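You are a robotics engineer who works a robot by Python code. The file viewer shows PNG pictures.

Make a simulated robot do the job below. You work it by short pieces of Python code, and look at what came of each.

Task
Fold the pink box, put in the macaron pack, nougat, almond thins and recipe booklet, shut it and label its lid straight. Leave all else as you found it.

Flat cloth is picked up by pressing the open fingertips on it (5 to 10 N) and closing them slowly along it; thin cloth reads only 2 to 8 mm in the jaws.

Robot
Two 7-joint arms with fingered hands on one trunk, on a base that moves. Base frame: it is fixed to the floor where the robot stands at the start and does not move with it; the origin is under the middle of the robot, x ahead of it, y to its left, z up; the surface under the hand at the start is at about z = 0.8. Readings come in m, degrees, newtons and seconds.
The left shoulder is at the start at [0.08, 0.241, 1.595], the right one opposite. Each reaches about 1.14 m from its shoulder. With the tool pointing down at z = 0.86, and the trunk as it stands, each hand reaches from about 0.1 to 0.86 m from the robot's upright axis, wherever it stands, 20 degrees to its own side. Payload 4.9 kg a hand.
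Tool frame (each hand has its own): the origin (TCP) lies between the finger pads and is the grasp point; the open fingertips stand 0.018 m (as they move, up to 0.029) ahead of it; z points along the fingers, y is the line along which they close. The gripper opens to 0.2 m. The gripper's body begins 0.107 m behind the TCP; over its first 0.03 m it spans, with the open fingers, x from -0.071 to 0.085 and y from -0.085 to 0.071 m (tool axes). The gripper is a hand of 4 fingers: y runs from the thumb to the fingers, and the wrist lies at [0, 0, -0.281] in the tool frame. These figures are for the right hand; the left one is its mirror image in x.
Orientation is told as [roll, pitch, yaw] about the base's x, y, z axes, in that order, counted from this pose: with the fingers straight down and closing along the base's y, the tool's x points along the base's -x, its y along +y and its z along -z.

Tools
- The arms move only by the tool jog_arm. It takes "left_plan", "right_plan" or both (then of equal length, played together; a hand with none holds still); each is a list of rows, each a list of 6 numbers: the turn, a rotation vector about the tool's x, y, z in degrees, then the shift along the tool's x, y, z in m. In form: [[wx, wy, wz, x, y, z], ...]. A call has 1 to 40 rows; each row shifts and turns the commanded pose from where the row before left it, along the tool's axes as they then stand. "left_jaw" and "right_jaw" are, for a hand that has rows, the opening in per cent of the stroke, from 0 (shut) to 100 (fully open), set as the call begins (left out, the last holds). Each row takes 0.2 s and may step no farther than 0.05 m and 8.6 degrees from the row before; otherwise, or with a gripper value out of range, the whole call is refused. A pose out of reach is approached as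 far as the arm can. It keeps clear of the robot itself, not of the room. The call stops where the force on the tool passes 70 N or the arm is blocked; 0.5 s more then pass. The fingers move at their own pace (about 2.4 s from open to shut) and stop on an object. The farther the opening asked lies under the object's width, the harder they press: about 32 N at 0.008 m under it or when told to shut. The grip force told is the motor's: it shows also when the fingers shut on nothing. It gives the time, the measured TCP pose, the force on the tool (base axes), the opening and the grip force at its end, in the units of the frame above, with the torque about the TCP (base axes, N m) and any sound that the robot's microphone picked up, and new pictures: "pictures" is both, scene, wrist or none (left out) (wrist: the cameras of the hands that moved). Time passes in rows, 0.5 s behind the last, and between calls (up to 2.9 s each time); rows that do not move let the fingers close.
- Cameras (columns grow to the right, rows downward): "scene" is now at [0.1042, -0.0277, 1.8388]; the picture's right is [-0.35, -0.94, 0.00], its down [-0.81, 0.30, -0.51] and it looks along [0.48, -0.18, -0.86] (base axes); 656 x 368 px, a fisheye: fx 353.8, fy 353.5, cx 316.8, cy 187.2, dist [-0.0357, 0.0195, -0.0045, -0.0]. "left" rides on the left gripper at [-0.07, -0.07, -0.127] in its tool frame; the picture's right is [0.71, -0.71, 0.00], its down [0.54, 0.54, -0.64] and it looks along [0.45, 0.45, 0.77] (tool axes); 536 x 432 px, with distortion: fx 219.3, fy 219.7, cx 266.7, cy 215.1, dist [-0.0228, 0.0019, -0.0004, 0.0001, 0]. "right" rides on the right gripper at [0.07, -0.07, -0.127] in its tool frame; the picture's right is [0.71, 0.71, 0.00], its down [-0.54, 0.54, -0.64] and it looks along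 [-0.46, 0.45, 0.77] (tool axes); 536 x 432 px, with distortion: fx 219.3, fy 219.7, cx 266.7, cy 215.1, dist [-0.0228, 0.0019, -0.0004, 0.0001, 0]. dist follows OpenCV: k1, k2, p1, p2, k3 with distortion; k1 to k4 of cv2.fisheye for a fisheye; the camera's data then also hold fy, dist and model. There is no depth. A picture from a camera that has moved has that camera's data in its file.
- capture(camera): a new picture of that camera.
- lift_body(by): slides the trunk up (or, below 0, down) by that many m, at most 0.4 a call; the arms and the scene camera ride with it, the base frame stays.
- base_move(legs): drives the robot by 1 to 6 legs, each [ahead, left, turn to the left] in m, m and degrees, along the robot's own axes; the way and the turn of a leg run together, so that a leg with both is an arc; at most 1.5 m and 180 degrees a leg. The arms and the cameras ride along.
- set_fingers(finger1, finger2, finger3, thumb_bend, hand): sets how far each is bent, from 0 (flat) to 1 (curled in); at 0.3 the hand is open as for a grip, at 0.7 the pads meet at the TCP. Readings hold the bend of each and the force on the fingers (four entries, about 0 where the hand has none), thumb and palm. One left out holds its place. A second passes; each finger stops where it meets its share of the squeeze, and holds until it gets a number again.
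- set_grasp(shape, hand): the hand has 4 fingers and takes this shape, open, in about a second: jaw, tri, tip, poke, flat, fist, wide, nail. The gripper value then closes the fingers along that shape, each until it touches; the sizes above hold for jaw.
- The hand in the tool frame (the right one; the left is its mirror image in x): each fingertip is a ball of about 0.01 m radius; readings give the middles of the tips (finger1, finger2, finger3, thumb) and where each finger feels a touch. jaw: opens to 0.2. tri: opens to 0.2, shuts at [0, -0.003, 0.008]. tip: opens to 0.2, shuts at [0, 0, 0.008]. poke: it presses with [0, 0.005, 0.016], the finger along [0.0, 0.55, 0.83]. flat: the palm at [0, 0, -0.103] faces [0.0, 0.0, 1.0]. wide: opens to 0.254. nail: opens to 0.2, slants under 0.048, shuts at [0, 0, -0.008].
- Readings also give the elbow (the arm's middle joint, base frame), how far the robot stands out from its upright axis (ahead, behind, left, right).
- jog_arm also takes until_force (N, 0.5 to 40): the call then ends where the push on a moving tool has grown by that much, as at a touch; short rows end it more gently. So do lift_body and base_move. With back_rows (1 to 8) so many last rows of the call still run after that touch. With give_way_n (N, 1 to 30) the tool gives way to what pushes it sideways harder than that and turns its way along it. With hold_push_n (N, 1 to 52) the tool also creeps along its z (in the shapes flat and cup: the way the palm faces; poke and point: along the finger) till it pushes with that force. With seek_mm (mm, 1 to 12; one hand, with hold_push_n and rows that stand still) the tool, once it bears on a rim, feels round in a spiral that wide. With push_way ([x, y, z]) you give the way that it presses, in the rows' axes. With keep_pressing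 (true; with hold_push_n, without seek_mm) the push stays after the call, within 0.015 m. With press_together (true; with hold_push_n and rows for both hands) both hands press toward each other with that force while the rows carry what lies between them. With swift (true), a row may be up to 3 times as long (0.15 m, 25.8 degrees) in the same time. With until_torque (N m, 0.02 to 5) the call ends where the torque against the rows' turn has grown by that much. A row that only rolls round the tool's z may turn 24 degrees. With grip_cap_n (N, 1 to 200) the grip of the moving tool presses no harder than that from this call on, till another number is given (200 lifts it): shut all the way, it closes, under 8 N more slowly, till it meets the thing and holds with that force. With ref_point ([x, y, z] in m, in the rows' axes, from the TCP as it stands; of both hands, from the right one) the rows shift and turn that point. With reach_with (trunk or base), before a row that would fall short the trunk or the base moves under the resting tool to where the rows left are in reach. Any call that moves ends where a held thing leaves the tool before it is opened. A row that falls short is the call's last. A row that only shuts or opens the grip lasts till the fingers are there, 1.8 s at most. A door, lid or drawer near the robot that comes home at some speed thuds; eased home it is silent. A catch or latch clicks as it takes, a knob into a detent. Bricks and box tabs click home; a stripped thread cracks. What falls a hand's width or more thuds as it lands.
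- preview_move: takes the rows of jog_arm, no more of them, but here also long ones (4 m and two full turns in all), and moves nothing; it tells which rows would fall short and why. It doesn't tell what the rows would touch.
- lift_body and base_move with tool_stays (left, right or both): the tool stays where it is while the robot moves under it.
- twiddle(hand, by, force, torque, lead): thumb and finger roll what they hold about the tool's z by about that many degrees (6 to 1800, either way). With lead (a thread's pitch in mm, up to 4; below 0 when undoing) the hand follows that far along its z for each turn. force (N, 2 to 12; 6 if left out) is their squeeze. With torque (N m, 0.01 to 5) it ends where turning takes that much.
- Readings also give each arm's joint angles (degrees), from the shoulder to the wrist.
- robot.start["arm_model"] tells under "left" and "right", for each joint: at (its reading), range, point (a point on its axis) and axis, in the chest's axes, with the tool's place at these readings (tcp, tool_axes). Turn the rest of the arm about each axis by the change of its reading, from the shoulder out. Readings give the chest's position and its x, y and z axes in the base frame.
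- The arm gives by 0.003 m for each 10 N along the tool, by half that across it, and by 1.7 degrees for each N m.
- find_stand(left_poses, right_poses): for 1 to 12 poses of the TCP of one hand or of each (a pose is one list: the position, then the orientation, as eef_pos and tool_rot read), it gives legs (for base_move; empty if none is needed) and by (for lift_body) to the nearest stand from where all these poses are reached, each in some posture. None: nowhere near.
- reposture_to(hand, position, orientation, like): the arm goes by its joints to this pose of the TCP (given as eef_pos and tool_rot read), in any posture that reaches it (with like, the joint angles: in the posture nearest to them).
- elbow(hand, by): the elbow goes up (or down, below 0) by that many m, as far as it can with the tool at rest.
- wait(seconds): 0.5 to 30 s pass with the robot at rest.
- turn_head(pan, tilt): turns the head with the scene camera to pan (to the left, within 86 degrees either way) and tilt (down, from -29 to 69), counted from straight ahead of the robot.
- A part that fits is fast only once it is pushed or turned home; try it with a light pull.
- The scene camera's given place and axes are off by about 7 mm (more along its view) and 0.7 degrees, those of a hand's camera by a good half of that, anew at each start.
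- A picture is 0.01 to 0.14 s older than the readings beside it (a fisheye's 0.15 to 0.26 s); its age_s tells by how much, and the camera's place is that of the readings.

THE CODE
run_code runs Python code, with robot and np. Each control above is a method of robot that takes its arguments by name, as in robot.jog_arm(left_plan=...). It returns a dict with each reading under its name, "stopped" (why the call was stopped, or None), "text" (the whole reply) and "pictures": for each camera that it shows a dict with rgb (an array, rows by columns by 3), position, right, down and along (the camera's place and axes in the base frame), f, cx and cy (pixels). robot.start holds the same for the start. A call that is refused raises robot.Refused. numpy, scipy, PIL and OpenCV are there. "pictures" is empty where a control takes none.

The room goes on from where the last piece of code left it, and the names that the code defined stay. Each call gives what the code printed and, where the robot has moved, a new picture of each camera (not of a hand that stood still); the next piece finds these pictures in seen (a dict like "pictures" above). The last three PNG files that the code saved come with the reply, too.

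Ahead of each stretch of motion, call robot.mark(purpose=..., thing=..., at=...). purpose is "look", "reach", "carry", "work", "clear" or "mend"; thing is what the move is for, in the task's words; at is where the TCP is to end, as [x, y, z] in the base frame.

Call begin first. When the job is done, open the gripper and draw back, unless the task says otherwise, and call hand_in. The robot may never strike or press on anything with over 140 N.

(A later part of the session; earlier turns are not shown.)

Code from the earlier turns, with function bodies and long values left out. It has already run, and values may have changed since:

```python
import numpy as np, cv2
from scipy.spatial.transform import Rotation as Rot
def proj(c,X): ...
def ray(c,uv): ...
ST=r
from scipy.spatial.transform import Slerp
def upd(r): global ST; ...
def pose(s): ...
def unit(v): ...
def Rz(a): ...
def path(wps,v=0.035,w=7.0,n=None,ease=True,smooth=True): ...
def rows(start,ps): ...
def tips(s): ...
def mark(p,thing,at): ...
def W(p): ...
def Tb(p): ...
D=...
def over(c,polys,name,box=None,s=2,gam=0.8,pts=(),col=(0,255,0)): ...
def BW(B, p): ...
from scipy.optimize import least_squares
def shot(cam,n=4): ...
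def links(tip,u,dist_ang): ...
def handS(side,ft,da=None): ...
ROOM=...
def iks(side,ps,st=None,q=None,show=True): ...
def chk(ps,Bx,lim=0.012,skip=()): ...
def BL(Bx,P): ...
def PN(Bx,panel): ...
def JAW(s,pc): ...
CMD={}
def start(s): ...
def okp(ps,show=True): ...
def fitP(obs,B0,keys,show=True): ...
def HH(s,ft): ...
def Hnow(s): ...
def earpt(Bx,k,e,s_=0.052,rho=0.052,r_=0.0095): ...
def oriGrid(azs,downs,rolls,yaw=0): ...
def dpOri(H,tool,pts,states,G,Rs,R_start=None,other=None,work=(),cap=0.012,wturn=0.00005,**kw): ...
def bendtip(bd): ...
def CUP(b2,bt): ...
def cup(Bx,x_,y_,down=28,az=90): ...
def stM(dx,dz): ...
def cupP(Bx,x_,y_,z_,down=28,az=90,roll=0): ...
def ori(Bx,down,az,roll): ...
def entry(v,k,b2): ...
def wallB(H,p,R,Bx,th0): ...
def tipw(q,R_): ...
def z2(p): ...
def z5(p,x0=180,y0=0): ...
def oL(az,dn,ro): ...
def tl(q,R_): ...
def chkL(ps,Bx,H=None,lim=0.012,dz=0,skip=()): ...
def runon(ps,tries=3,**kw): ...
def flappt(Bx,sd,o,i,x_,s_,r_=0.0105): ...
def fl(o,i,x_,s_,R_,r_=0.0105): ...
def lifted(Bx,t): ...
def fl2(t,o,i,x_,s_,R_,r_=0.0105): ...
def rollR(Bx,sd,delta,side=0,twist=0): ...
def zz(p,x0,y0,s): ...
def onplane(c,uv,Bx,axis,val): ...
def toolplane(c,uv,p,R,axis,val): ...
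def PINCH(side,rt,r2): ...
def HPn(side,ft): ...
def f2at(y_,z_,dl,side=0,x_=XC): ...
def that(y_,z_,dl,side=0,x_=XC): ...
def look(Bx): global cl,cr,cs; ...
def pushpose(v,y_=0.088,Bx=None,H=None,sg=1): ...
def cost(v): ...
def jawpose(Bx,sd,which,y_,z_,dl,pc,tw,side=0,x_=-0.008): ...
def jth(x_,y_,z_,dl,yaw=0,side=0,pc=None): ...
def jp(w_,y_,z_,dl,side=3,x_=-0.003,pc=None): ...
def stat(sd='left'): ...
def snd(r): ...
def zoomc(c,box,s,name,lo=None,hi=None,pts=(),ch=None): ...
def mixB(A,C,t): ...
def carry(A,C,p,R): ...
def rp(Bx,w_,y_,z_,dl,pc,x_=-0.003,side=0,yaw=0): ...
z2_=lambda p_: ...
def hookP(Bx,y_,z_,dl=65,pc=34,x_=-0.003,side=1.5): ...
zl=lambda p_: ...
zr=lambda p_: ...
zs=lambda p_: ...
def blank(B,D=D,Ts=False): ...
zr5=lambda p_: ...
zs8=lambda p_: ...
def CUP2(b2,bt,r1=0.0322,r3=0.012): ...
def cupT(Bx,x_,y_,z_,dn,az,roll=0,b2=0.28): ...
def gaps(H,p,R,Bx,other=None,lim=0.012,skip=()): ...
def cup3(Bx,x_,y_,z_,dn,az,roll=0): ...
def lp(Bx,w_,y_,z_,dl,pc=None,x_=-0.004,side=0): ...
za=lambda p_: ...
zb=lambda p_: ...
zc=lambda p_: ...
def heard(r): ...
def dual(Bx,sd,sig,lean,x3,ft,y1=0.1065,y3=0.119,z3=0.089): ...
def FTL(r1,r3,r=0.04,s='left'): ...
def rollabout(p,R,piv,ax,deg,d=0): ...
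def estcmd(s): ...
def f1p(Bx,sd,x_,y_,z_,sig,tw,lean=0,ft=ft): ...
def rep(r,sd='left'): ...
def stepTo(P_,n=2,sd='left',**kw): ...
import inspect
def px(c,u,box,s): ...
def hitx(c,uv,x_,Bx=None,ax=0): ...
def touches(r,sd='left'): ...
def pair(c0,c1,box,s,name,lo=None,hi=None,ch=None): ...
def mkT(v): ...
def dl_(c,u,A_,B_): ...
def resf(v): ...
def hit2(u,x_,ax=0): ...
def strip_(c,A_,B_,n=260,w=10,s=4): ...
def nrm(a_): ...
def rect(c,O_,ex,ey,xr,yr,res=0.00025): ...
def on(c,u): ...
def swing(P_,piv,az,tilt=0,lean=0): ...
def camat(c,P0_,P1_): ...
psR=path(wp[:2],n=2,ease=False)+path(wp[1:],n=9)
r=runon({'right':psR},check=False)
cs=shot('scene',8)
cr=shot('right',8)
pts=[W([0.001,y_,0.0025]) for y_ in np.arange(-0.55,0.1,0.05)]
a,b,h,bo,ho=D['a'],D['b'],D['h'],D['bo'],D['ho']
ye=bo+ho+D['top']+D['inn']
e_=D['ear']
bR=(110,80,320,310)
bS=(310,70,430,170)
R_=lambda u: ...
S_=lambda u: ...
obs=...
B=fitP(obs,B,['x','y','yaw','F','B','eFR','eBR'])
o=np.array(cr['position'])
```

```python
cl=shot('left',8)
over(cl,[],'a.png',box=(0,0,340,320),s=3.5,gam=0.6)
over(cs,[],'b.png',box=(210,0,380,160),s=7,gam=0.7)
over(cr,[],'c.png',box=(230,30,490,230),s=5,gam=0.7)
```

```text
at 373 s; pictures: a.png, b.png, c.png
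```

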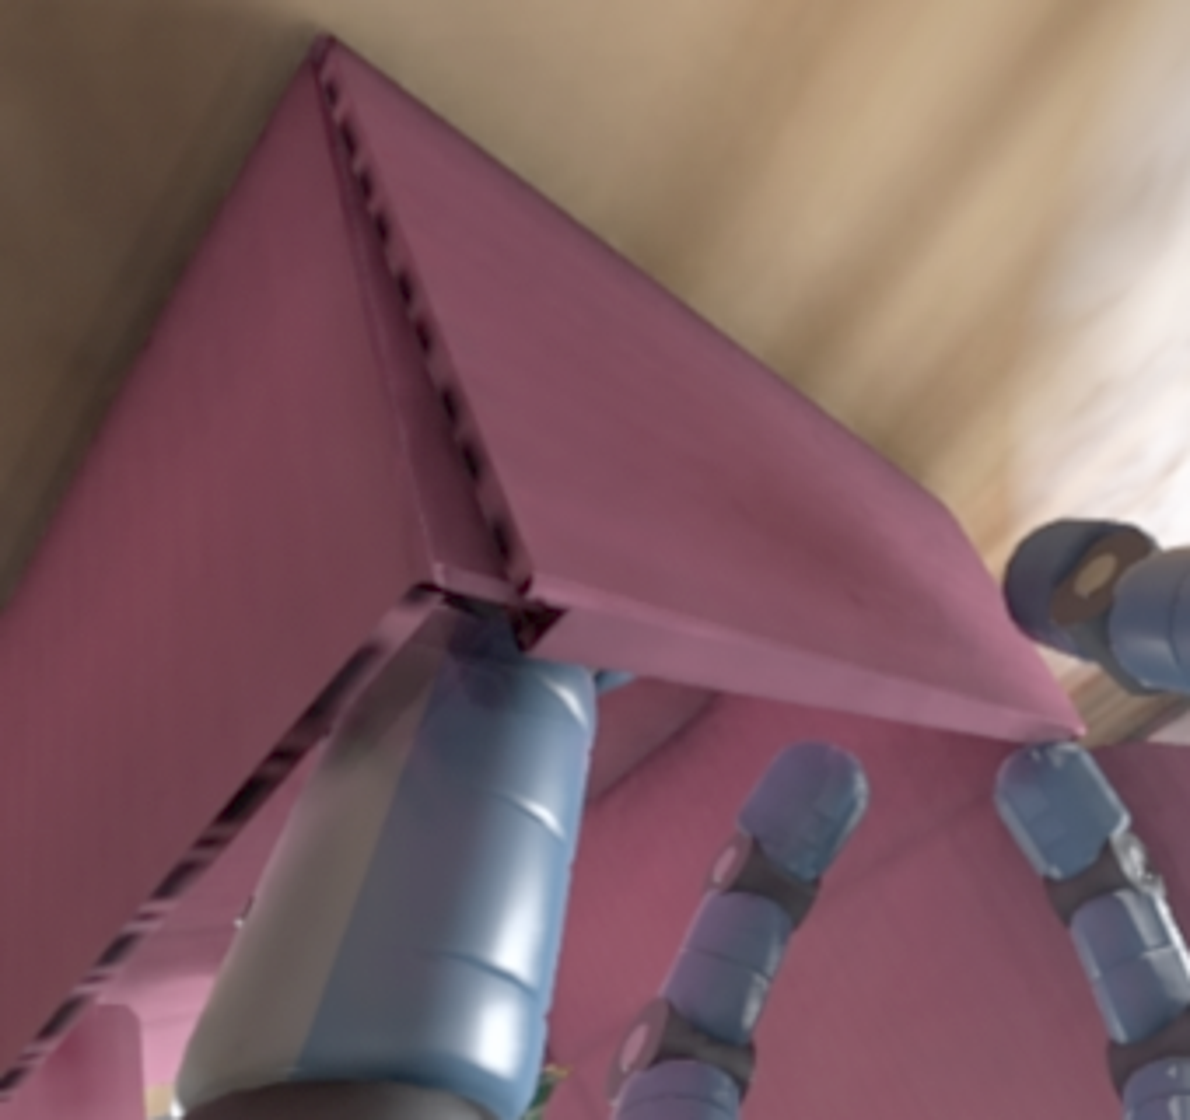

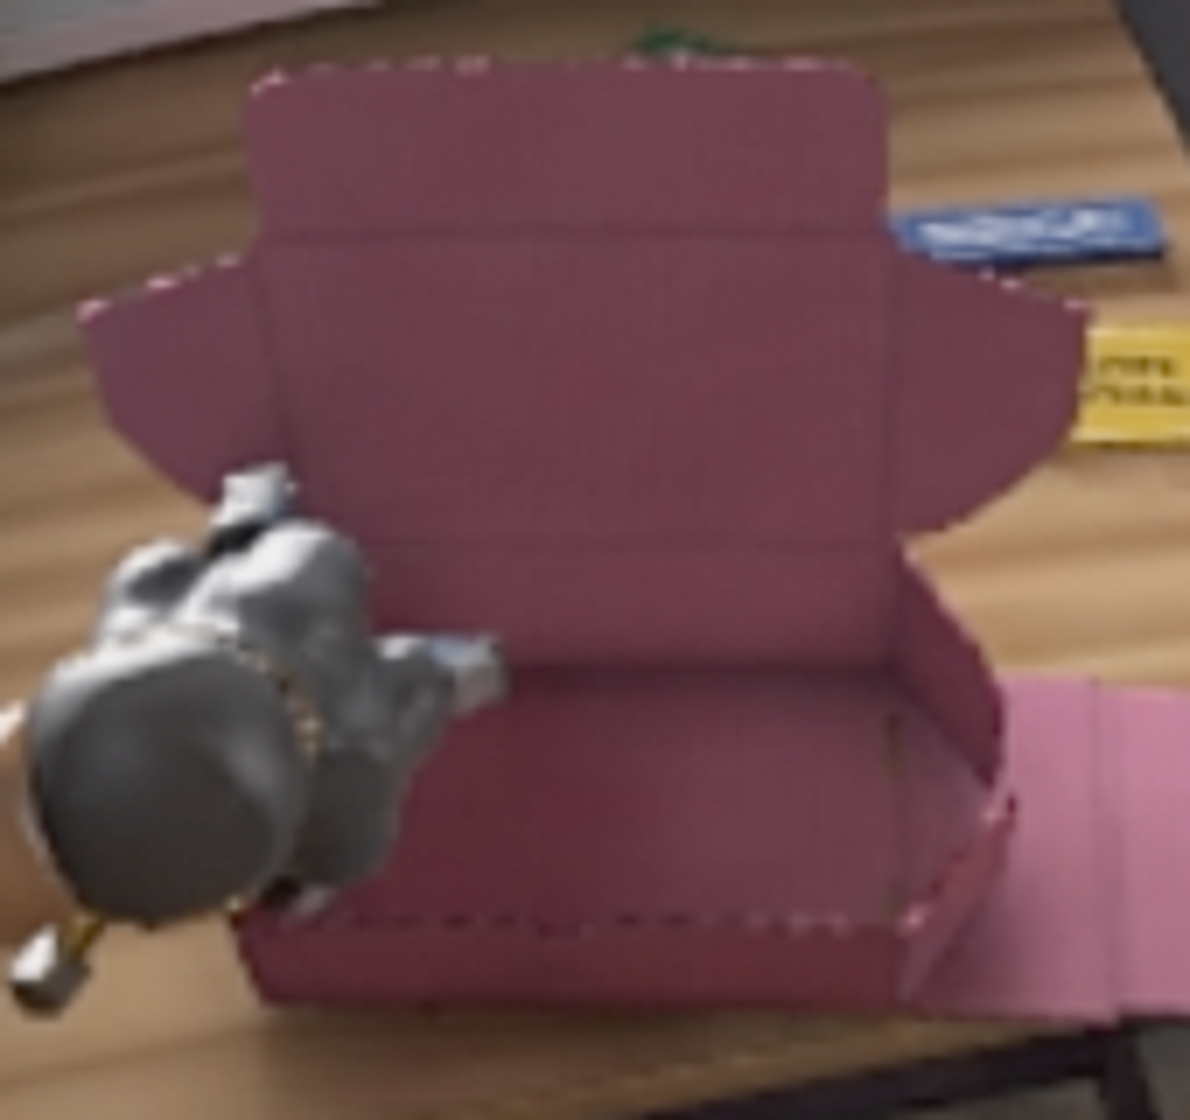

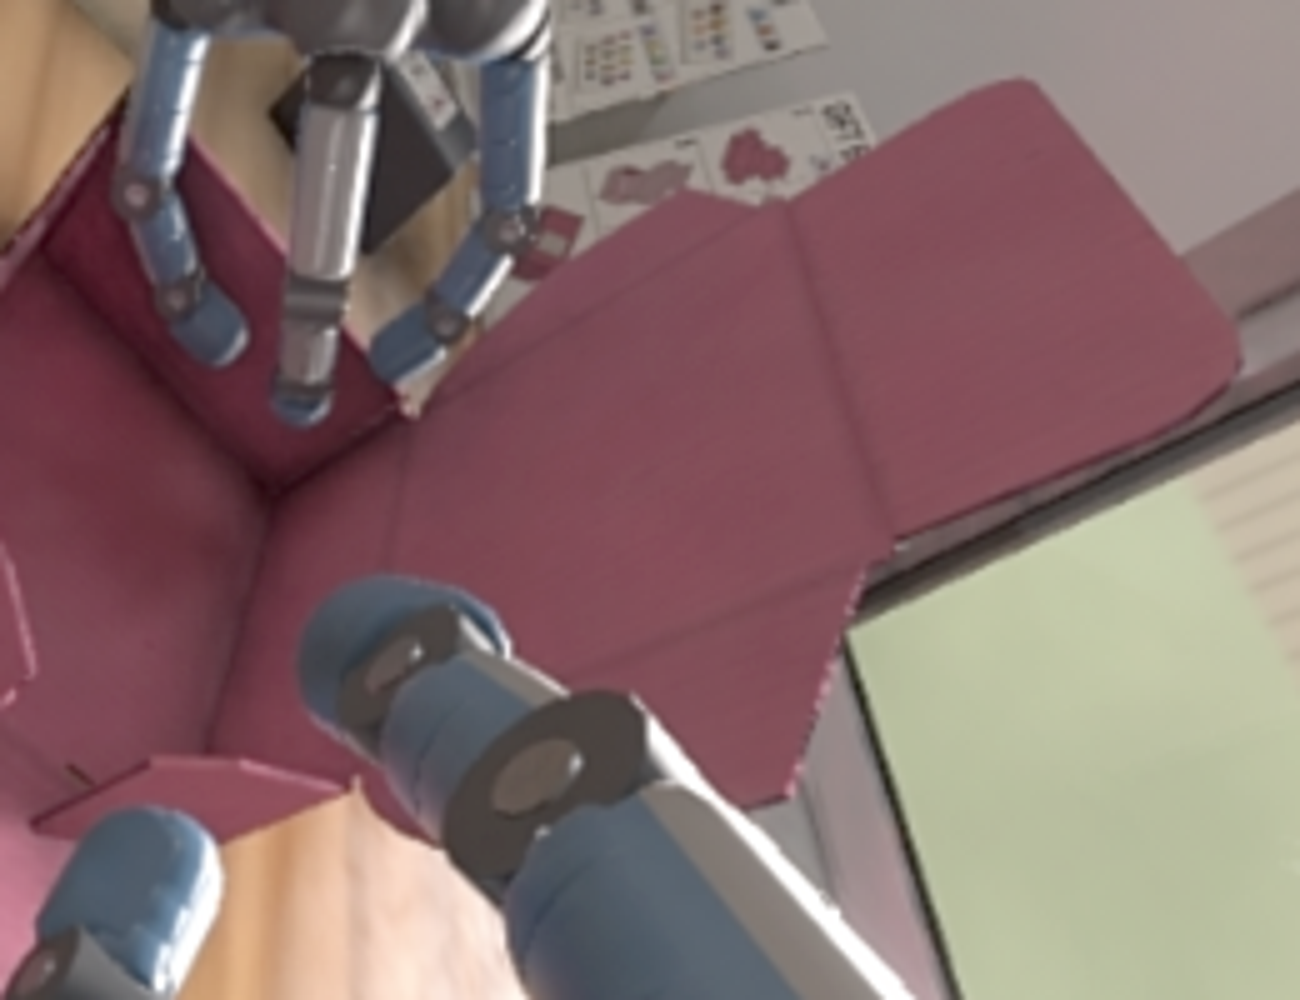

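```python
L_=lambda u:px(cl,u,(0,0,340,320),3.5); S2=lambda u:px(cs,u,(210,0,380,160),7); R2_=lambda u:px(cr,u,(230,30,490,230),5)
def mkobs(D):
    a,b,h,bo,ho,lb,tb=[D[k] for k in ('a','b','h','bo','ho','lb','tb')]; ye=bo+ho+D['top']+D['inn']; e_=D['ear']; hb=D.get('hb',h); l0=a+hb; l1=l0+D['lid']; t1=l1+D['tuck']; wg=D['wing']; wx=l0+D['wx']
    return [('r','oR',(-a,-(bo+ho)),R_((265,500))),('r','base',(-a,-bo),R_((400,315)))]+[('r','iR',((-.07,-ye),(.07,-ye)),R_(u)) for u in ((150,805),(305,885),(480,972))]+\
 [('r','F',(-a-h,-b),R_((512,128))),('r','B',(a+hb,-b),R_((950,540))),('r','base',(a-0.001,bo-0.008),R_((872,245))),('r','eFR',(-a-.001,-(b+e_)),R_((538,517))),('r','eBR',(a+.001,-(b+e_)),R_((632,575))),
  ('r','eFR',(-a-h+.02,-(b+e_)),R_((632,425))),('r','eBR',(a+h-.02,-(b+e_)),R_((752,510))),
  ('s','iR',(-0.073,-ye),S_((885,748))),('s','iR',(0.073,-ye),S_((845,295))),('s','oR',(-a,-(bo+ho)),S_((595,762))),('s','oR',(a,-(bo+ho)),S_((560,268))),
  ('s','F',(-a-h,-b),S_((305,615))),('s','B',(a+hb,-b),S_((295,85))),('s','base',(-a,-bo),S_((285,738))),('s','base',(-a,bo),S2((265,1000))),
  ('s','lid',(l1,lb),S2((255,245))),('s','lid',(l1,-lb),S2((890,238))),('s','wL',(wx,lb+wg),S2((80,312))),('s','wR',(wx,-lb-wg),S2((1090,308))),
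  ('s','tuck',((t1,0.1),(t1,-0.1)),S2((330,72))),('s','tuck',((t1,0.1),(t1,-0.1)),S2((800,65))),('s','tuck',((l1,tb),(t1,tb)),S2((247,130))),('s','tuck',((l1,-tb),(t1,-tb)),S2((887,130))),
  ('r','lid',(l1,lb),R2_((788,202))),('r','lid',(l1,-lb),R2_((892,545))),('r','wL',(wx,lb+wg),R2_((700,190))),('r','wR',(wx,-lb-wg),R2_((793,797))),
  ('r','tuck',((t1,0.1),(t1,-0.1)),R2_((1050,105))),('r','tuck',((t1,0.1),(t1,-0.1)),R2_((1225,315))),('r','tuck',((l1,tb),(t1,tb)),R2_((950,100))),('r','tuck',((l1,-tb),(t1,-tb)),R2_((1140,442))),
  ('r','lid',(l0,lb),R2_((412,412))),
  ('l','base',(-a,bo+.0012),L_((328,38))),('l','base',(a,bo+.0012),L_((945,503))),('l','oL',(-a,bo+ho),L_((530,585))),('l','oL',(a,bo+ho),L_((1082,730))),('l','F',(-a-h,b),L_((432,580))),
  ('l','F',((-a-h,b),(-a-h,0)),L_((10,1085))),('l','base',((-a-.001,b),(-a-.001,0)),L_((5,605)))]
kB=['x','y','yaw','F','B','eFR','eBR','lid','tuck','oR']; kD=['a','bo','h','hb','ho','inn','lid','lb','tuck','tb','wing','wx','ear']
D0=dict(D,hb=0.0785,wx=0.122); CAM={'r':cr,'s':cs,'l':cl}
def cadj(c,v):
    Q=Rot.from_rotvec(v[3:]).as_matrix(); d=dict(c); d['position']=np.array(c['position'])+v[:3]
    for k in ('right','down','along'): d[k]=Q@np.array(c[k])
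    return d
def unp(x):
    B_={**B,**dict(zip(kB,x))}; D_={**D0,**dict(zip(kD,x[len(kB):]))}; D_['b']=D_['bo']-0.0027; n_=len(kB)+len(kD)
    return B_,D_,{k:x[n_+6*i:n_+6*i+6] for i,k in enumerate('rsl')}
def rs_(x):
    B_,D_,cv=unp(x); T=blank(B_,D_,True)[1]; C={k:cadj(CAM[k],cv[k]) for k in cv}; o=[]
    for cn,k,q,uv in mkobs(D_):
        q=np.array(q,float); M=T[k]; c=C[cn]; w_=0.4 if cn=='l' else 1
        if q.ndim==1: o+=list((proj(c,M[:3,:2]@q+M[:3,3])-uv)*w_)
        else:
            a_,b_=q@M[:3,:2].T+M[:3,3]-c['position']; o.append(unit(np.cross(a_,b_))@ray(c,uv)[0]*c['f']*w_)
    for k in cv: o+=list(cv[k][:3]/0.004)+list(cv[k][3:]/0.01)
    o+=[(D_[k]-D0[k])/0.005 for k in kD]+[B_['oR']/3]
    return np.array(o)
x0=[B.get(k,0.) for k in kB]+[D0[k] for k in kD]+[0]*18
so=least_squares(rs_,x0,x_scale=[0.01,0.01]+[3]*8+[0.01]*31,loss='soft_l1'); Bn,Dn,cv=unp(so.x)
print(so.fun.round(1)); print({k:round(float(Bn[k]),4) for k in kB}); print({k:round(float(Dn[k]),4) for k in kD}); print({k:((v[:3]*1000).round(1),np.degrees(v[3:]).round(2)) for k,v in cv.items()})
print(BL(Bn,tips('left')).round(4))
```

```text
[ 0.5 -0.3 -0.6  0.3 -0.2  0.1  0.1  0.6  0.3  0.2 -0.1  1.9  0.2 -0.3
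  0.1 -1.6 -0.1  0.1 -0.9 -0.2  0.2  0.2 -0.3 -0.1  1.1 -0.7 -1.   0.3
  0.6 -0.3  0.2  0.2 -0.4  1.3  0.4 -0.6  0.2  0.2 -0.7  0.2 -0.7  0.2
  0.4 -0.3 -0.2 -0.2 -0.1  0.4 -0.1 -0.2 -0.5  0.   1.2 -1.8 -2.   0.1
 -0.2  0.5 -0.4 -0.5  0.2  0.5  1.6  0.  -0.3  0.2  0.1  0.   0.6 -0.5
 -0.1 -0.  -0.2  0.   0.3  0.4  0.3 -0.9  0.2  0.1 -0.3  0.   0.   0.4
 -0.1 -0.   0.1 -0.4 -0.3  0.7  0.1  0.1 -0.1 -0.2 -0.3  0.2 -0.6 -0.2
 -0.1 -0.  -1.2  1.  -0.2  0.8  0.4 -0.  -0.3]
{'x': 0.1072, 'y': -0.19, 'yaw': -13.7416, 'F': 85.4374, 'B': 84.7352, 'eFR': 58.8446, 'eBR': 60.626, 'lid': -1.6531, 'tuck': 1.1143, 'oR': -0.7983}
{'a': 0.0788, 'bo': 0.1241, 'h': 0.0763, 'hb': 0.0754, 'ho': 0.0775, 'inn': 0.076, 'lid': 0.1539, 'lb': 0.1098, 'tuck': 0.071, 'tb': 0.107, 'wing': 0.07, 'wx': 0.1242, 'ear': 0.0728}
{'r': (array([ 1.7,  1.1, -3.6]), array([ 0.1 ,  0.06, -0.15])), 's': (array([0.1, 0.2, 1.5]), array([-0.08, -0.01,  0.03])), 'l': (array([-1.8, -1.3,  3. ]), array([ 0.06,  0.03, -0.06]))}
[[0.0034 0.1077 0.0406]
 [0.0339 0.0765 0.0635]
 [0.0563 0.115  0.0869]
 [0.0246 0.1456 0.0627]]
at 373 s; pictures: none, as the robot has not moved
```

```python
D.update({k:float(Dn[k]) for k in kD}); D['hb']=0.0765; D['b']=D['bo']-0.0027; D['ia']=0.074
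D['wp']=[(0.003,0),(0.016,0.03),(0.04,0.056),(0.065,0.07),(0.124,0.07),(0.142,0.021),(0.146,0)]
B={k:float(v) for k,v in Bn.items()}; B['oR']=0; B['iL']=180; N_=PN(B,'base')
ROOM['table']=((-0.004,-1.3,-0.035),(0.7,1.5,0.0025))
def FT4(s,r1,r2,r3,rt):
    k=-1 if s=='left' else 1; return [[k*r1,0,0.008],[0,r2,0.008],[-k*r3,0,0.008],[0,-rt,0.008]]
Ho=HH('left',FT4('left',0.085,0.085,0.035,0.035)); Hc_=HH('left',FT4('left',0.029,0.029,0.035,0.035))
for dl,y0,xx in ((68,-0.079,-0.003),(68,-0.083,-0.003),(62,-0.084,-0.003)):
    P_=jawpose(B,'L','out',y0,0.011,dl,25,-45,side=0,x_=xx)
    print(dl,y0,BL(B,P_[0]+np.array(FT4('left',0.085,0.085,0.035,0.035))@P_[1].T).round(3).tolist())
    for dz in (0,0.015,0.03,0.06): print('  ',dz,gaps(Ho,P_[0]+[0,0,dz],P_[1],B,lim=0.012))
for dl in (68,58,50):
    P_=jawpose(B,'L','out',-0.081,0.011,dl,25,-45,x_=-0.003)
    print(dl,BL(B,P_[0]+np.array(FT4('left',0.029,0.029,0.035,0.035))@P_[1].T).round(3).tolist())
    for o_ in (70,80,88): print('  ',o_,gaps(Hc_,*P_,{**B,'oR':o_,'iR':20,'eFR':100,'eBR':100},lim=0.004,skip=('base','table')))
```

```text
68 -0.079 [[-0.063, -0.158, 0.043], [0.057, -0.158, 0.043], [0.022, -0.079, 0.011], [-0.028, -0.079, 0.011]]
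   0 {'base:f3': -2, 'base:th': -2, 'eFR:f1': -1, 'eBR:f2': -4, 'table:f3': 1, 'table:th': 1}
   0.015 {'eFR:f1': 2, 'eBR:f2': 0}
   0.03 {'eFR:f1': 5, 'eBR:f2': 3}
   0.06 {}
68 -0.083 [[-0.063, -0.162, 0.043], [0.057, -0.162, 0.043], [0.022, -0.083, 0.011], [-0.028, -0.083, 0.011]]
   0 {'base:f3': -2, 'base:th': -2, 'eFR:f1': 2, 'eBR:f2': 0, 'table:f3': 1, 'table:th': 1}
   0.015 {'eFR:f1': 5, 'eBR:f2': 3}
   0.03 {'eFR:f1': 9, 'eBR:f2': 6}
   0.06 {}
62 -0.084 [[-0.063, -0.159, 0.051], [0.057, -0.159, 0.051], [0.022, -0.084, 0.011], [-0.028, -0.084, 0.011]]
   0 {'base:f3': -2, 'base:th': -2, 'eFR:f1': -1, 'eBR:f2': -3, 'table:f3': 1, 'table:th': 1}
   0.015 {'eFR:f1': 3, 'eBR:f2': 1}
   0.03 {'eFR:f1': 8, 'eBR:f2': 6}
   0.06 {}
68 [[-0.024, -0.123, 0.028], [0.018, -0.123, 0.028], [0.022, -0.081, 0.011], [-0.028, -0.081, 0.011]]
   70 {'eFR:f1': -4, 'eBR:f2': -3, 'oR:f1': -2, 'oR:f2': -2}
   80 {'eFR:f1': -4, 'eBR:f2': -3, 'oR:f1': -7, 'oR:f2': -7, 'tR:f1': 0, 'tR:f2': 0, 'iR:f1': -3, 'iR:f2': -3, 'iR:palm': 2}
   88 {'eFR:f1': -4, 'eBR:f2': -3, 'oR:f1': -11, 'oR:f2': -11, 'tR:f1': -12, 'tR:f2': -12, 'iR:f1': -14, 'iR:f2': -14, 'iR:palm': -16}
58 [[-0.024, -0.119, 0.035], [0.018, -0.119, 0.035], [0.022, -0.081, 0.011], [-0.028, -0.081, 0.011]]
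   70 {'eFR:f1': -13, 'eBR:f2': -13, 'oR:f1': 3, 'oR:f2': 3}
   80 {'eFR:f1': -13, 'eBR:f2': -13, 'oR:f1': -2, 'oR:f2': -2}
   88 {'eFR:f1': -13, 'eBR:f2': -13, 'oR:f1': -7, 'oR:f2': -7, 'tR:f1': 1, 'tR:f2': 1, 'iR:f1': -4, 'iR:f2': -4}
50 [[-0.024, -0.116, 0.04], [0.018, -0.116, 0.04], [0.022, -0.081, 0.011], [-0.028, -0.081, 0.011]]
   70 {'eFR:f1': -12, 'eBR:f2': -12}
   80 {'eFR:f1': -12, 'eBR:f2': -12, 'oR:f1': 2, 'oR:f2': 2}
   88 {'eFR:f1': -12, 'eBR:f2': -12, 'oR:f1': -3, 'oR:f2': -3}
at 373 s; pictures: none, as the robot has not moved
```

```python
HK=lambda y0,z_,dl=68:jawpose(B,'L','out',y0,z_,dl,25,-45,x_=0.0)
estcmd('left'); pL,RL=pose('left'); zL=RL[:,2]
wl=[start('left'),(pL+N_@[0,-0.004,0.008],RL),(pL+N_@[-0.004,-0.012,0.06],RL),(BW(B,[0.0,0.0,0.165]),Slerp([0,1],Rot.from_matrix([RL,HK(0,0)[1]]))(0.65).as_matrix()),HK(-0.088,0.095)]
psL=path(wl[:2],n=2,ease=False)+path(wl[1:],n=12)
RP=lambda x_,y_,z_,dl,yaw:rp(B,'mid',y_,z_,dl,0,x_=x_,yaw=yaw)
wr=[pose('right'),RP(-0.07,-0.285,0.135,16,-15),RP(-0.095,-0.30,0.06,10,-35)]
psR=path(wr,n=14)
H25=HH('left',JAW('left',25))
for i in range(14):
    pc=max(0,100-37*max(0,(i+1)*0.2-0.4)); Hr=HH('right',JAW('right',pc))
    print(i,gaps(H25,*psL[i],B,(Hr,*psR[i]),lim=0.008),gaps(Hr,*psR[i],B,lim=0.015))
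print(okp({'left':psL,'right':psR},True))
wr2=[psR[-1],RP(-0.095,-0.30,-0.02,10,-35),RP(-0.067,-0.275,-0.036,10,-35)]
wr3=[wr2[-1],RP(-0.067,-0.275,0.02,10,-35),RP(-0.054,-0.262,0.05,13,-30),RP(-0.04,-0.238,0.076,17,-20),RP(-0.025,-0.205,0.074,20,-12),RP(-0.012,-0.172,0.064,21,-5),RP(-0.005,-0.149,0.058,22,0)]
H0=HH('right',JAW('right',0))
for P_ in path(wr2,n=6)+path(wr3,n=18): print(BL(B,P_[0]).round(3),gaps(H0,*P_,None,lim=0.015))
print(iks('right',psR+path(wr2,n=6)+path(wr3,n=18)))
```

```text
0 {'F:f1': -2, 'eFL:f1': 5, 'eBL:f1': 4, 'eBL:f3': 0, 'oL:f1': 6, 'oL:f3': 1, 'oL:th': 6, 'tL:f1': 7, 'tL:f3': -3, 'iL:f1': -1, 'iL:f3': -3} {}
1 {'F:f1': 3, 'eFL:f1': 7, 'eBL:f1': 6, 'eBL:f3': 8, 'eBL:th': 7, 'oL:f1': 8, 'oL:th': 4, 'tL:f3': 5, 'tL:th': 6, 'iL:f1': 1, 'iL:f3': 5} {}
2 {'oL:th': 7, 'tL:f1': 5, 'tL:th': 7, 'iL:f1': 3} {}
3 {} {}
4 {} {}
5 {} {}
6 {} {}
7 {} {}
8 {} {}
9 {} {}
10 {} {}
11 {} {}
12 {} {}
13 {} {}
{'left': 14, 'right': 14} ['right hand would fall short: row 11, 12, 13, 14 (row 11: joint 1, 5 at its end (1 is at the shoulder); short by 0.009 m and 3.0 degrees; another posture of the arm reaches the last pose; with reach_with the robot looks for a place from which the rows are in reach)']
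False
[-0.1   -0.306  0.045] {}
[-0.1   -0.306  0.019] {}
[-0.1   -0.306 -0.006] {}
[-0.098 -0.305 -0.022] {}
[-0.083 -0.291 -0.032] {'table:f2': 15}
[-0.072 -0.281 -0.035] {'table:f1': 11, 'table:f2': 2, 'table:f3': 4, 'table:th': 13}
[-0.072 -0.281 -0.027] {'table:f1': 11, 'table:f2': 2, 'table:f3': 3, 'table:th': 13}
[-0.072 -0.281 -0.014] {'table:f1': 11, 'table:f2': 2, 'table:f3': 3, 'table:th': 13}
[-0.072 -0.281  0.001] {'table:f1': 12, 'table:f2': 4, 'table:f3': 3, 'table:th': 13}
[-0.072 -0.281  0.016] {'table:f2': 15, 'table:f3': 6, 'table:th': 14}
[-0.07 -0.28  0.03] {'table:f3': 15}
[-0.063 -0.274  0.043] {}
[-0.057 -0.267  0.054] {}
[-0.052 -0.262  0.064] {}
[-0.048 -0.255  0.073] {}
[-0.044 -0.248  0.078] {}
[-0.039 -0.239  0.078] {}
[-0.033 -0.227  0.078] {}
[-0.027 -0.214  0.077] {}
[-0.022 -0.201  0.074] {}
[-0.016 -0.188  0.07 ] {}
[-0.011 -0.174  0.065] {}
[-0.007 -0.163  0.062] {}
[-0.005 -0.156  0.061] {}
right ik [  26.    5.    1.   94.   69. -105.  -42.] err 0.0076
[  25.7929    4.5672    0.9044   93.5406   69.2358 -105.0463  -42.0847]
at 373 s; pictures: scene
```

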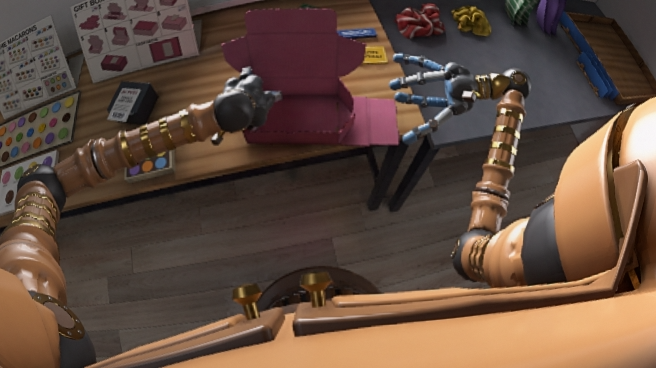

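```python
print([j['range'] for j in robot.start['arm_model']['right']['joints']] if 'joints' in robot.start['arm_model']['right'] else robot.start['arm_model']['right'])
import io,contextlib
def pv(ps):
    a={s+'_plan':rows(start(s),x) for s,x in ps.items()}; r_=robot.preview_move(**a); return [l for l in r_['text'].split('\n') if 'reach' in l or 'short' in l][0][:200]
for dl,yw in ((10,-25),(20,-35),(20,-25),(30,-35),(30,-25),(20,-15),(10,-15)):
    w_=[pose('right'),RP(-0.07,-0.285,0.135,18,yw/2),RP(-0.095,-0.30,0.06,dl,yw)]
    q_=path(w_,n=8)+path([w_[-1],RP(-0.095,-0.30,-0.02,dl,yw),RP(-0.067,-0.275,-0.036,dl,yw)],n=4)
    print(dl,yw,gaps(H0,*q_[-1],None,lim=0.015),pv({'right':q_}))
```

```text
{'at': [17.45, 21.32, 15.9, 82.9, -5.8, -103.26, -123.65], 'range': [[-107.0, 107.0], [-66.0, 124.0], [-147.0, 147.0], [2.0, 147.0], [-164.0, 164.0], [-115.0, 115.0], [-172.0, 172.0]], 'point': [[0.0736, -0.2386, 0.1111], [0.074, -0.2387, 0.0008], [0.121, -0.2535, -0.124], [0.2626, -0.31, -0.4006], [0.3798, -0.383, -0.4095], [0.6068, -0.5344, -0.3434], [0.6073, -0.5345, -0.4134]], 'axis': [[0.0038, -0.0014, -1.0], [-0.2999, -0.954, 0.0002], [0.3503, -0.1103, -0.9301], [-0.5315, -0.8411, -0.1004], [0.8086, -0.5391, 0.2355], [-0.5543, -0.8323, -0.0021], [0.0064, -0.0017, -1.0]], 'slides': [False, False, False, False, False, False, False], 'tcp': [0.6086, -0.5348, -0.6241], 'tool_axes': [[-1.0, 0.0001, -0.0064], [0.0002, 1.0, -0.0017], [0.0064, -0.0017, -1.0]]}
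10 -25 {'table:f1': 12, 'table:f2': 1, 'table:f3': 3, 'table:th': 14} right hand would fall short: row 8, 9 (row 8: joint 1, 5 at its end (1 is at the shoulder); short by 0.018 m and 3.0 degrees; another posture of the arm reaches the last pose; with reach_with the robo
20 -35 {'table:f1': 10, 'table:f2': 1, 'table:f3': 5, 'table:th': 14} every row is in reach
20 -25 {'table:f1': 11, 'table:f2': 0, 'table:f3': 4, 'table:th': 14} every row is in reach
30 -35 {'table:f1': 9, 'table:f2': 0, 'table:f3': 5, 'table:th': 15} every row is in reach
30 -25 {'table:f1': 10, 'table:f2': -1, 'table:f3': 4} every row is in reach
20 -15 {'table:f1': 12, 'table:f2': 0, 'table:f3': 3, 'table:th': 15, 'table:palm': 15} every row is in reach
10 -15 {'table:f1': 13, 'table:f2': 0, 'table:f3': 2, 'table:th': 14, 'table:palm': 15} every row is in reach
at 373 s; pictures: scene
```

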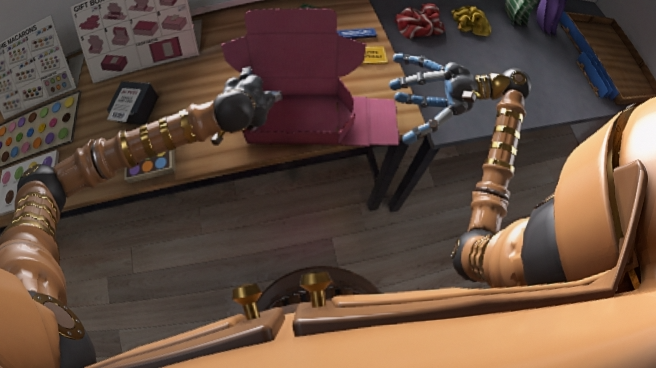

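```python
wr=[pose('right'),RP(-0.072,-0.288,0.14,19,-17),RP(-0.10,-0.305,0.075,20,-35)]
mark('reach','pink box: right ears and right flap',psL[-1][0])
r=upd(robot.set_grasp(shape='jaw',hand='right')); print(heard(r),r['right_force'])
estcmd('left'); CMD.pop('right',None); wl[0]=start('left'); wr[0]=pose('right')
psL=path(wl[:2],n=2,ease=False)+path(wl[1:],n=12); psR=path(wr,n=14)
r=runon({'left':psL,'right':psR},right_jaw=0); print(heard(r))
r=upd(robot.set_fingers(finger1=0.41,finger2=0.41,hand='left')); print(r['left_fingertips'],r['right_grip_width'],heard(r))
cs=shot('scene',6); cr=shot('right',6); cl=shot('left',6)
over(cs,blank(B),'a.png',box=(200,0,440,180),s=5,gam=0.7)
over(cl,blank(B),'b.png',s=2,gam=0.7)
over(cr,blank(B),'c.png',s=2,gam=0.7)
```

```text
[] [-0.8, 0.8, -0.4]
{'left': 14, 'right': 14} ['right hand would fall short: row 12, 13, 14 (row 12: joint 1, 5 at its end (1 is at the shoulder); short by 0.019 m and 4.0 degrees; another posture of the arm reaches the last pose; with reach_with the robot looks for a place from which the rows are in reach)']
Traceback (most recent call last):
  File "code254", line 6, in <module>
    r=runon({'left':psL,'right':psR},right_jaw=0); print(heard(r))
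  File "code105", line 6, in runon
    r=run(ps,**kw)
  File "code57", line 3, in run
    if check and not okp(ps,False): raise RuntimeError('preview failed')
                                    ^^^^^^^^^^^^^^^^^^^^^^^^^^^^^^^^^^^^
RuntimeError: preview failed
at 374 s; pictures: scene, right
```

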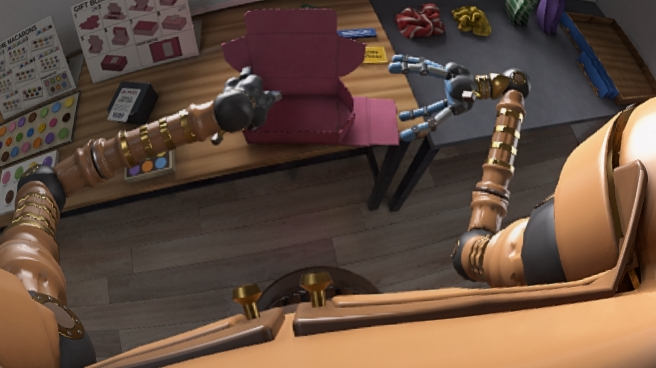

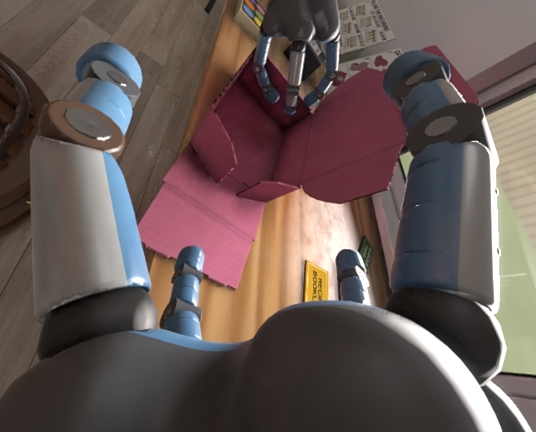

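```python
print(ST['right_joint angles'],ST['right_elbow'],BL(B,tips('right')).round(3))
def Rway(dl,yw,tw=0):
    RPt=lambda *a_:(lambda P_:(P_[0],P_[1]@Rz(tw)))(RP(*a_))
    w1=[pose('right'),RPt(-0.072,-0.288,0.14,(dl+20)/2,yw/2),RPt(-0.105,-0.305,0.075,dl,yw)]
    w2=[w1[-1],RPt(-0.11,-0.305,-0.02,dl,yw),RPt(-0.08,-0.275,-0.036,dl,yw)]
    w3=[w2[-1],RPt(-0.08,-0.275,0.02,dl,yw),RPt(-0.064,-0.262,0.05,dl,yw*.85),RPt(-0.05,-0.238,0.076,dl,yw*.6),RP(-0.035,-0.205,0.074,20,yw*.3),RP(-0.022,-0.172,0.064,21,yw*.1),RP(-0.015,-0.149,0.058,22,0)]
    return path(w1,n=14),path(w2,n=8),path(w3,n=18)
for dl,yw in ((20,-25),(20,-18),(25,-30),(25,-25),(30,-35),(15,-15),(20,-10)):
    q1,q2,q3=Rway(dl,yw); print(dl,yw,pv({'right':q1+q2+q3}))
```

```text
[77.2, 11.4, -43.1, 99.0, 85.8, -112.1, 11.5] [-0.0582, -0.3943, 0.9637] [[-0.018 -0.224  0.25 ]
 [ 0.093 -0.258  0.153]
 [-0.016 -0.286  0.054]
 [-0.13  -0.258  0.152]]
20 -25 right hand would fall short: row 14 (row 14: joint 1, 5 at its end (1 is at the shoulder); short by 0.012 m and 2.0 degrees; another posture of the arm reaches the last pose; with reach_with the robot
20 -18 every row is in reach
25 -30 right hand would fall short: row 14 (row 14: joint 1, 5 at its end (1 is at the shoulder); short by 0.012 m and 2.0 degrees; another posture of the arm reaches the last pose; with reach_with the robot
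25 -25 every row is in reach
30 -35 right hand would fall short: row 16 (row 16: joint 1, 5 at its end (1 is at the shoulder); short by 0.023 m and 1.0 degrees; another posture of the arm reaches the last pose; with reach_with the robot
15 -15 every row is in reach
20 -10 every row is in reach
at 374 s; pictures: scene
```

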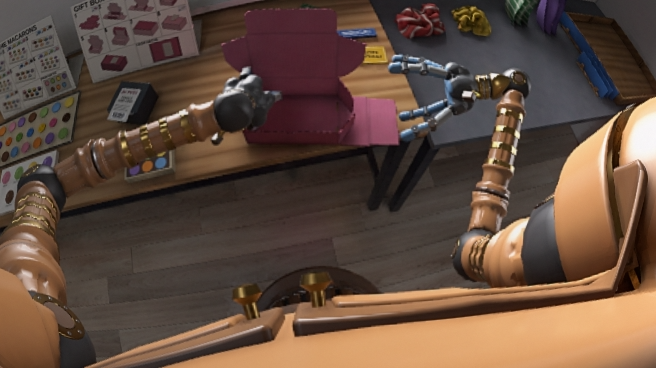

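```python
psR=path([pose('right'),RP(-0.07,-0.29,0.145,18,-8),RP(-0.105,-0.31,0.08,15,-15)],n=14)
for i in range(14):
    pc=max(0,100-37*max(0,(i+1)*0.2-0.4)); Hr=HH('right',JAW('right',pc)); g_=gaps(Hr,*psR[i],B,lim=0.012)
    if g_: print(i,g_)
r=runon({'left':psL,'right':psR},right_jaw=0); print(heard(r))
r=upd(robot.set_fingers(finger1=0.41,finger2=0.41,hand='left')); print(r['left_fingertips'],r['right_grip_width'],heard(r))
cs=shot('scene',6); cr=shot('right',6); cl=shot('left',6)
over(cs,blank(B),'a.png',box=(200,0,440,180),s=5,gam=0.7)
over(cl,blank(B),'b.png',s=2,gam=0.7)
over(cr,blank(B),'c.png',s=2,gam=0.7)
```

```text
err left [-0.3  5.1  1.4] 1.9
  err right [ 2.1 -1.   1.2] 0.4
t 381.6 stopped: None
  left [ 0.0813 -0.2898  0.1171] F(table) [ 0.4 -0.5 -0.1] w 0.0499 ff [0.1, 0.0, 0.0, 0.0, 0.0, 0.0] q [17, 49, -74, 92, 64, -87, 8]
  right [-0.07   -0.4739  0.0873] F(table) [ 0.7 -0.1  0.2] w 0.0887 ff [0.1, 0.1, 0.0, 0.1, 0.0, 0.1] q [107, 70, -135, 105, 158, -44, -79]
[]
[[-0.0796, 0.0002, 0.008], [-0.0005, 0.0782, 0.0089], [0.0349, 0.0, 0.0082], [-0.0004, -0.0351, 0.0079]] 0.0463 []
at 384 s; pictures: scene, right, left, a.png, b.png, c.png
```

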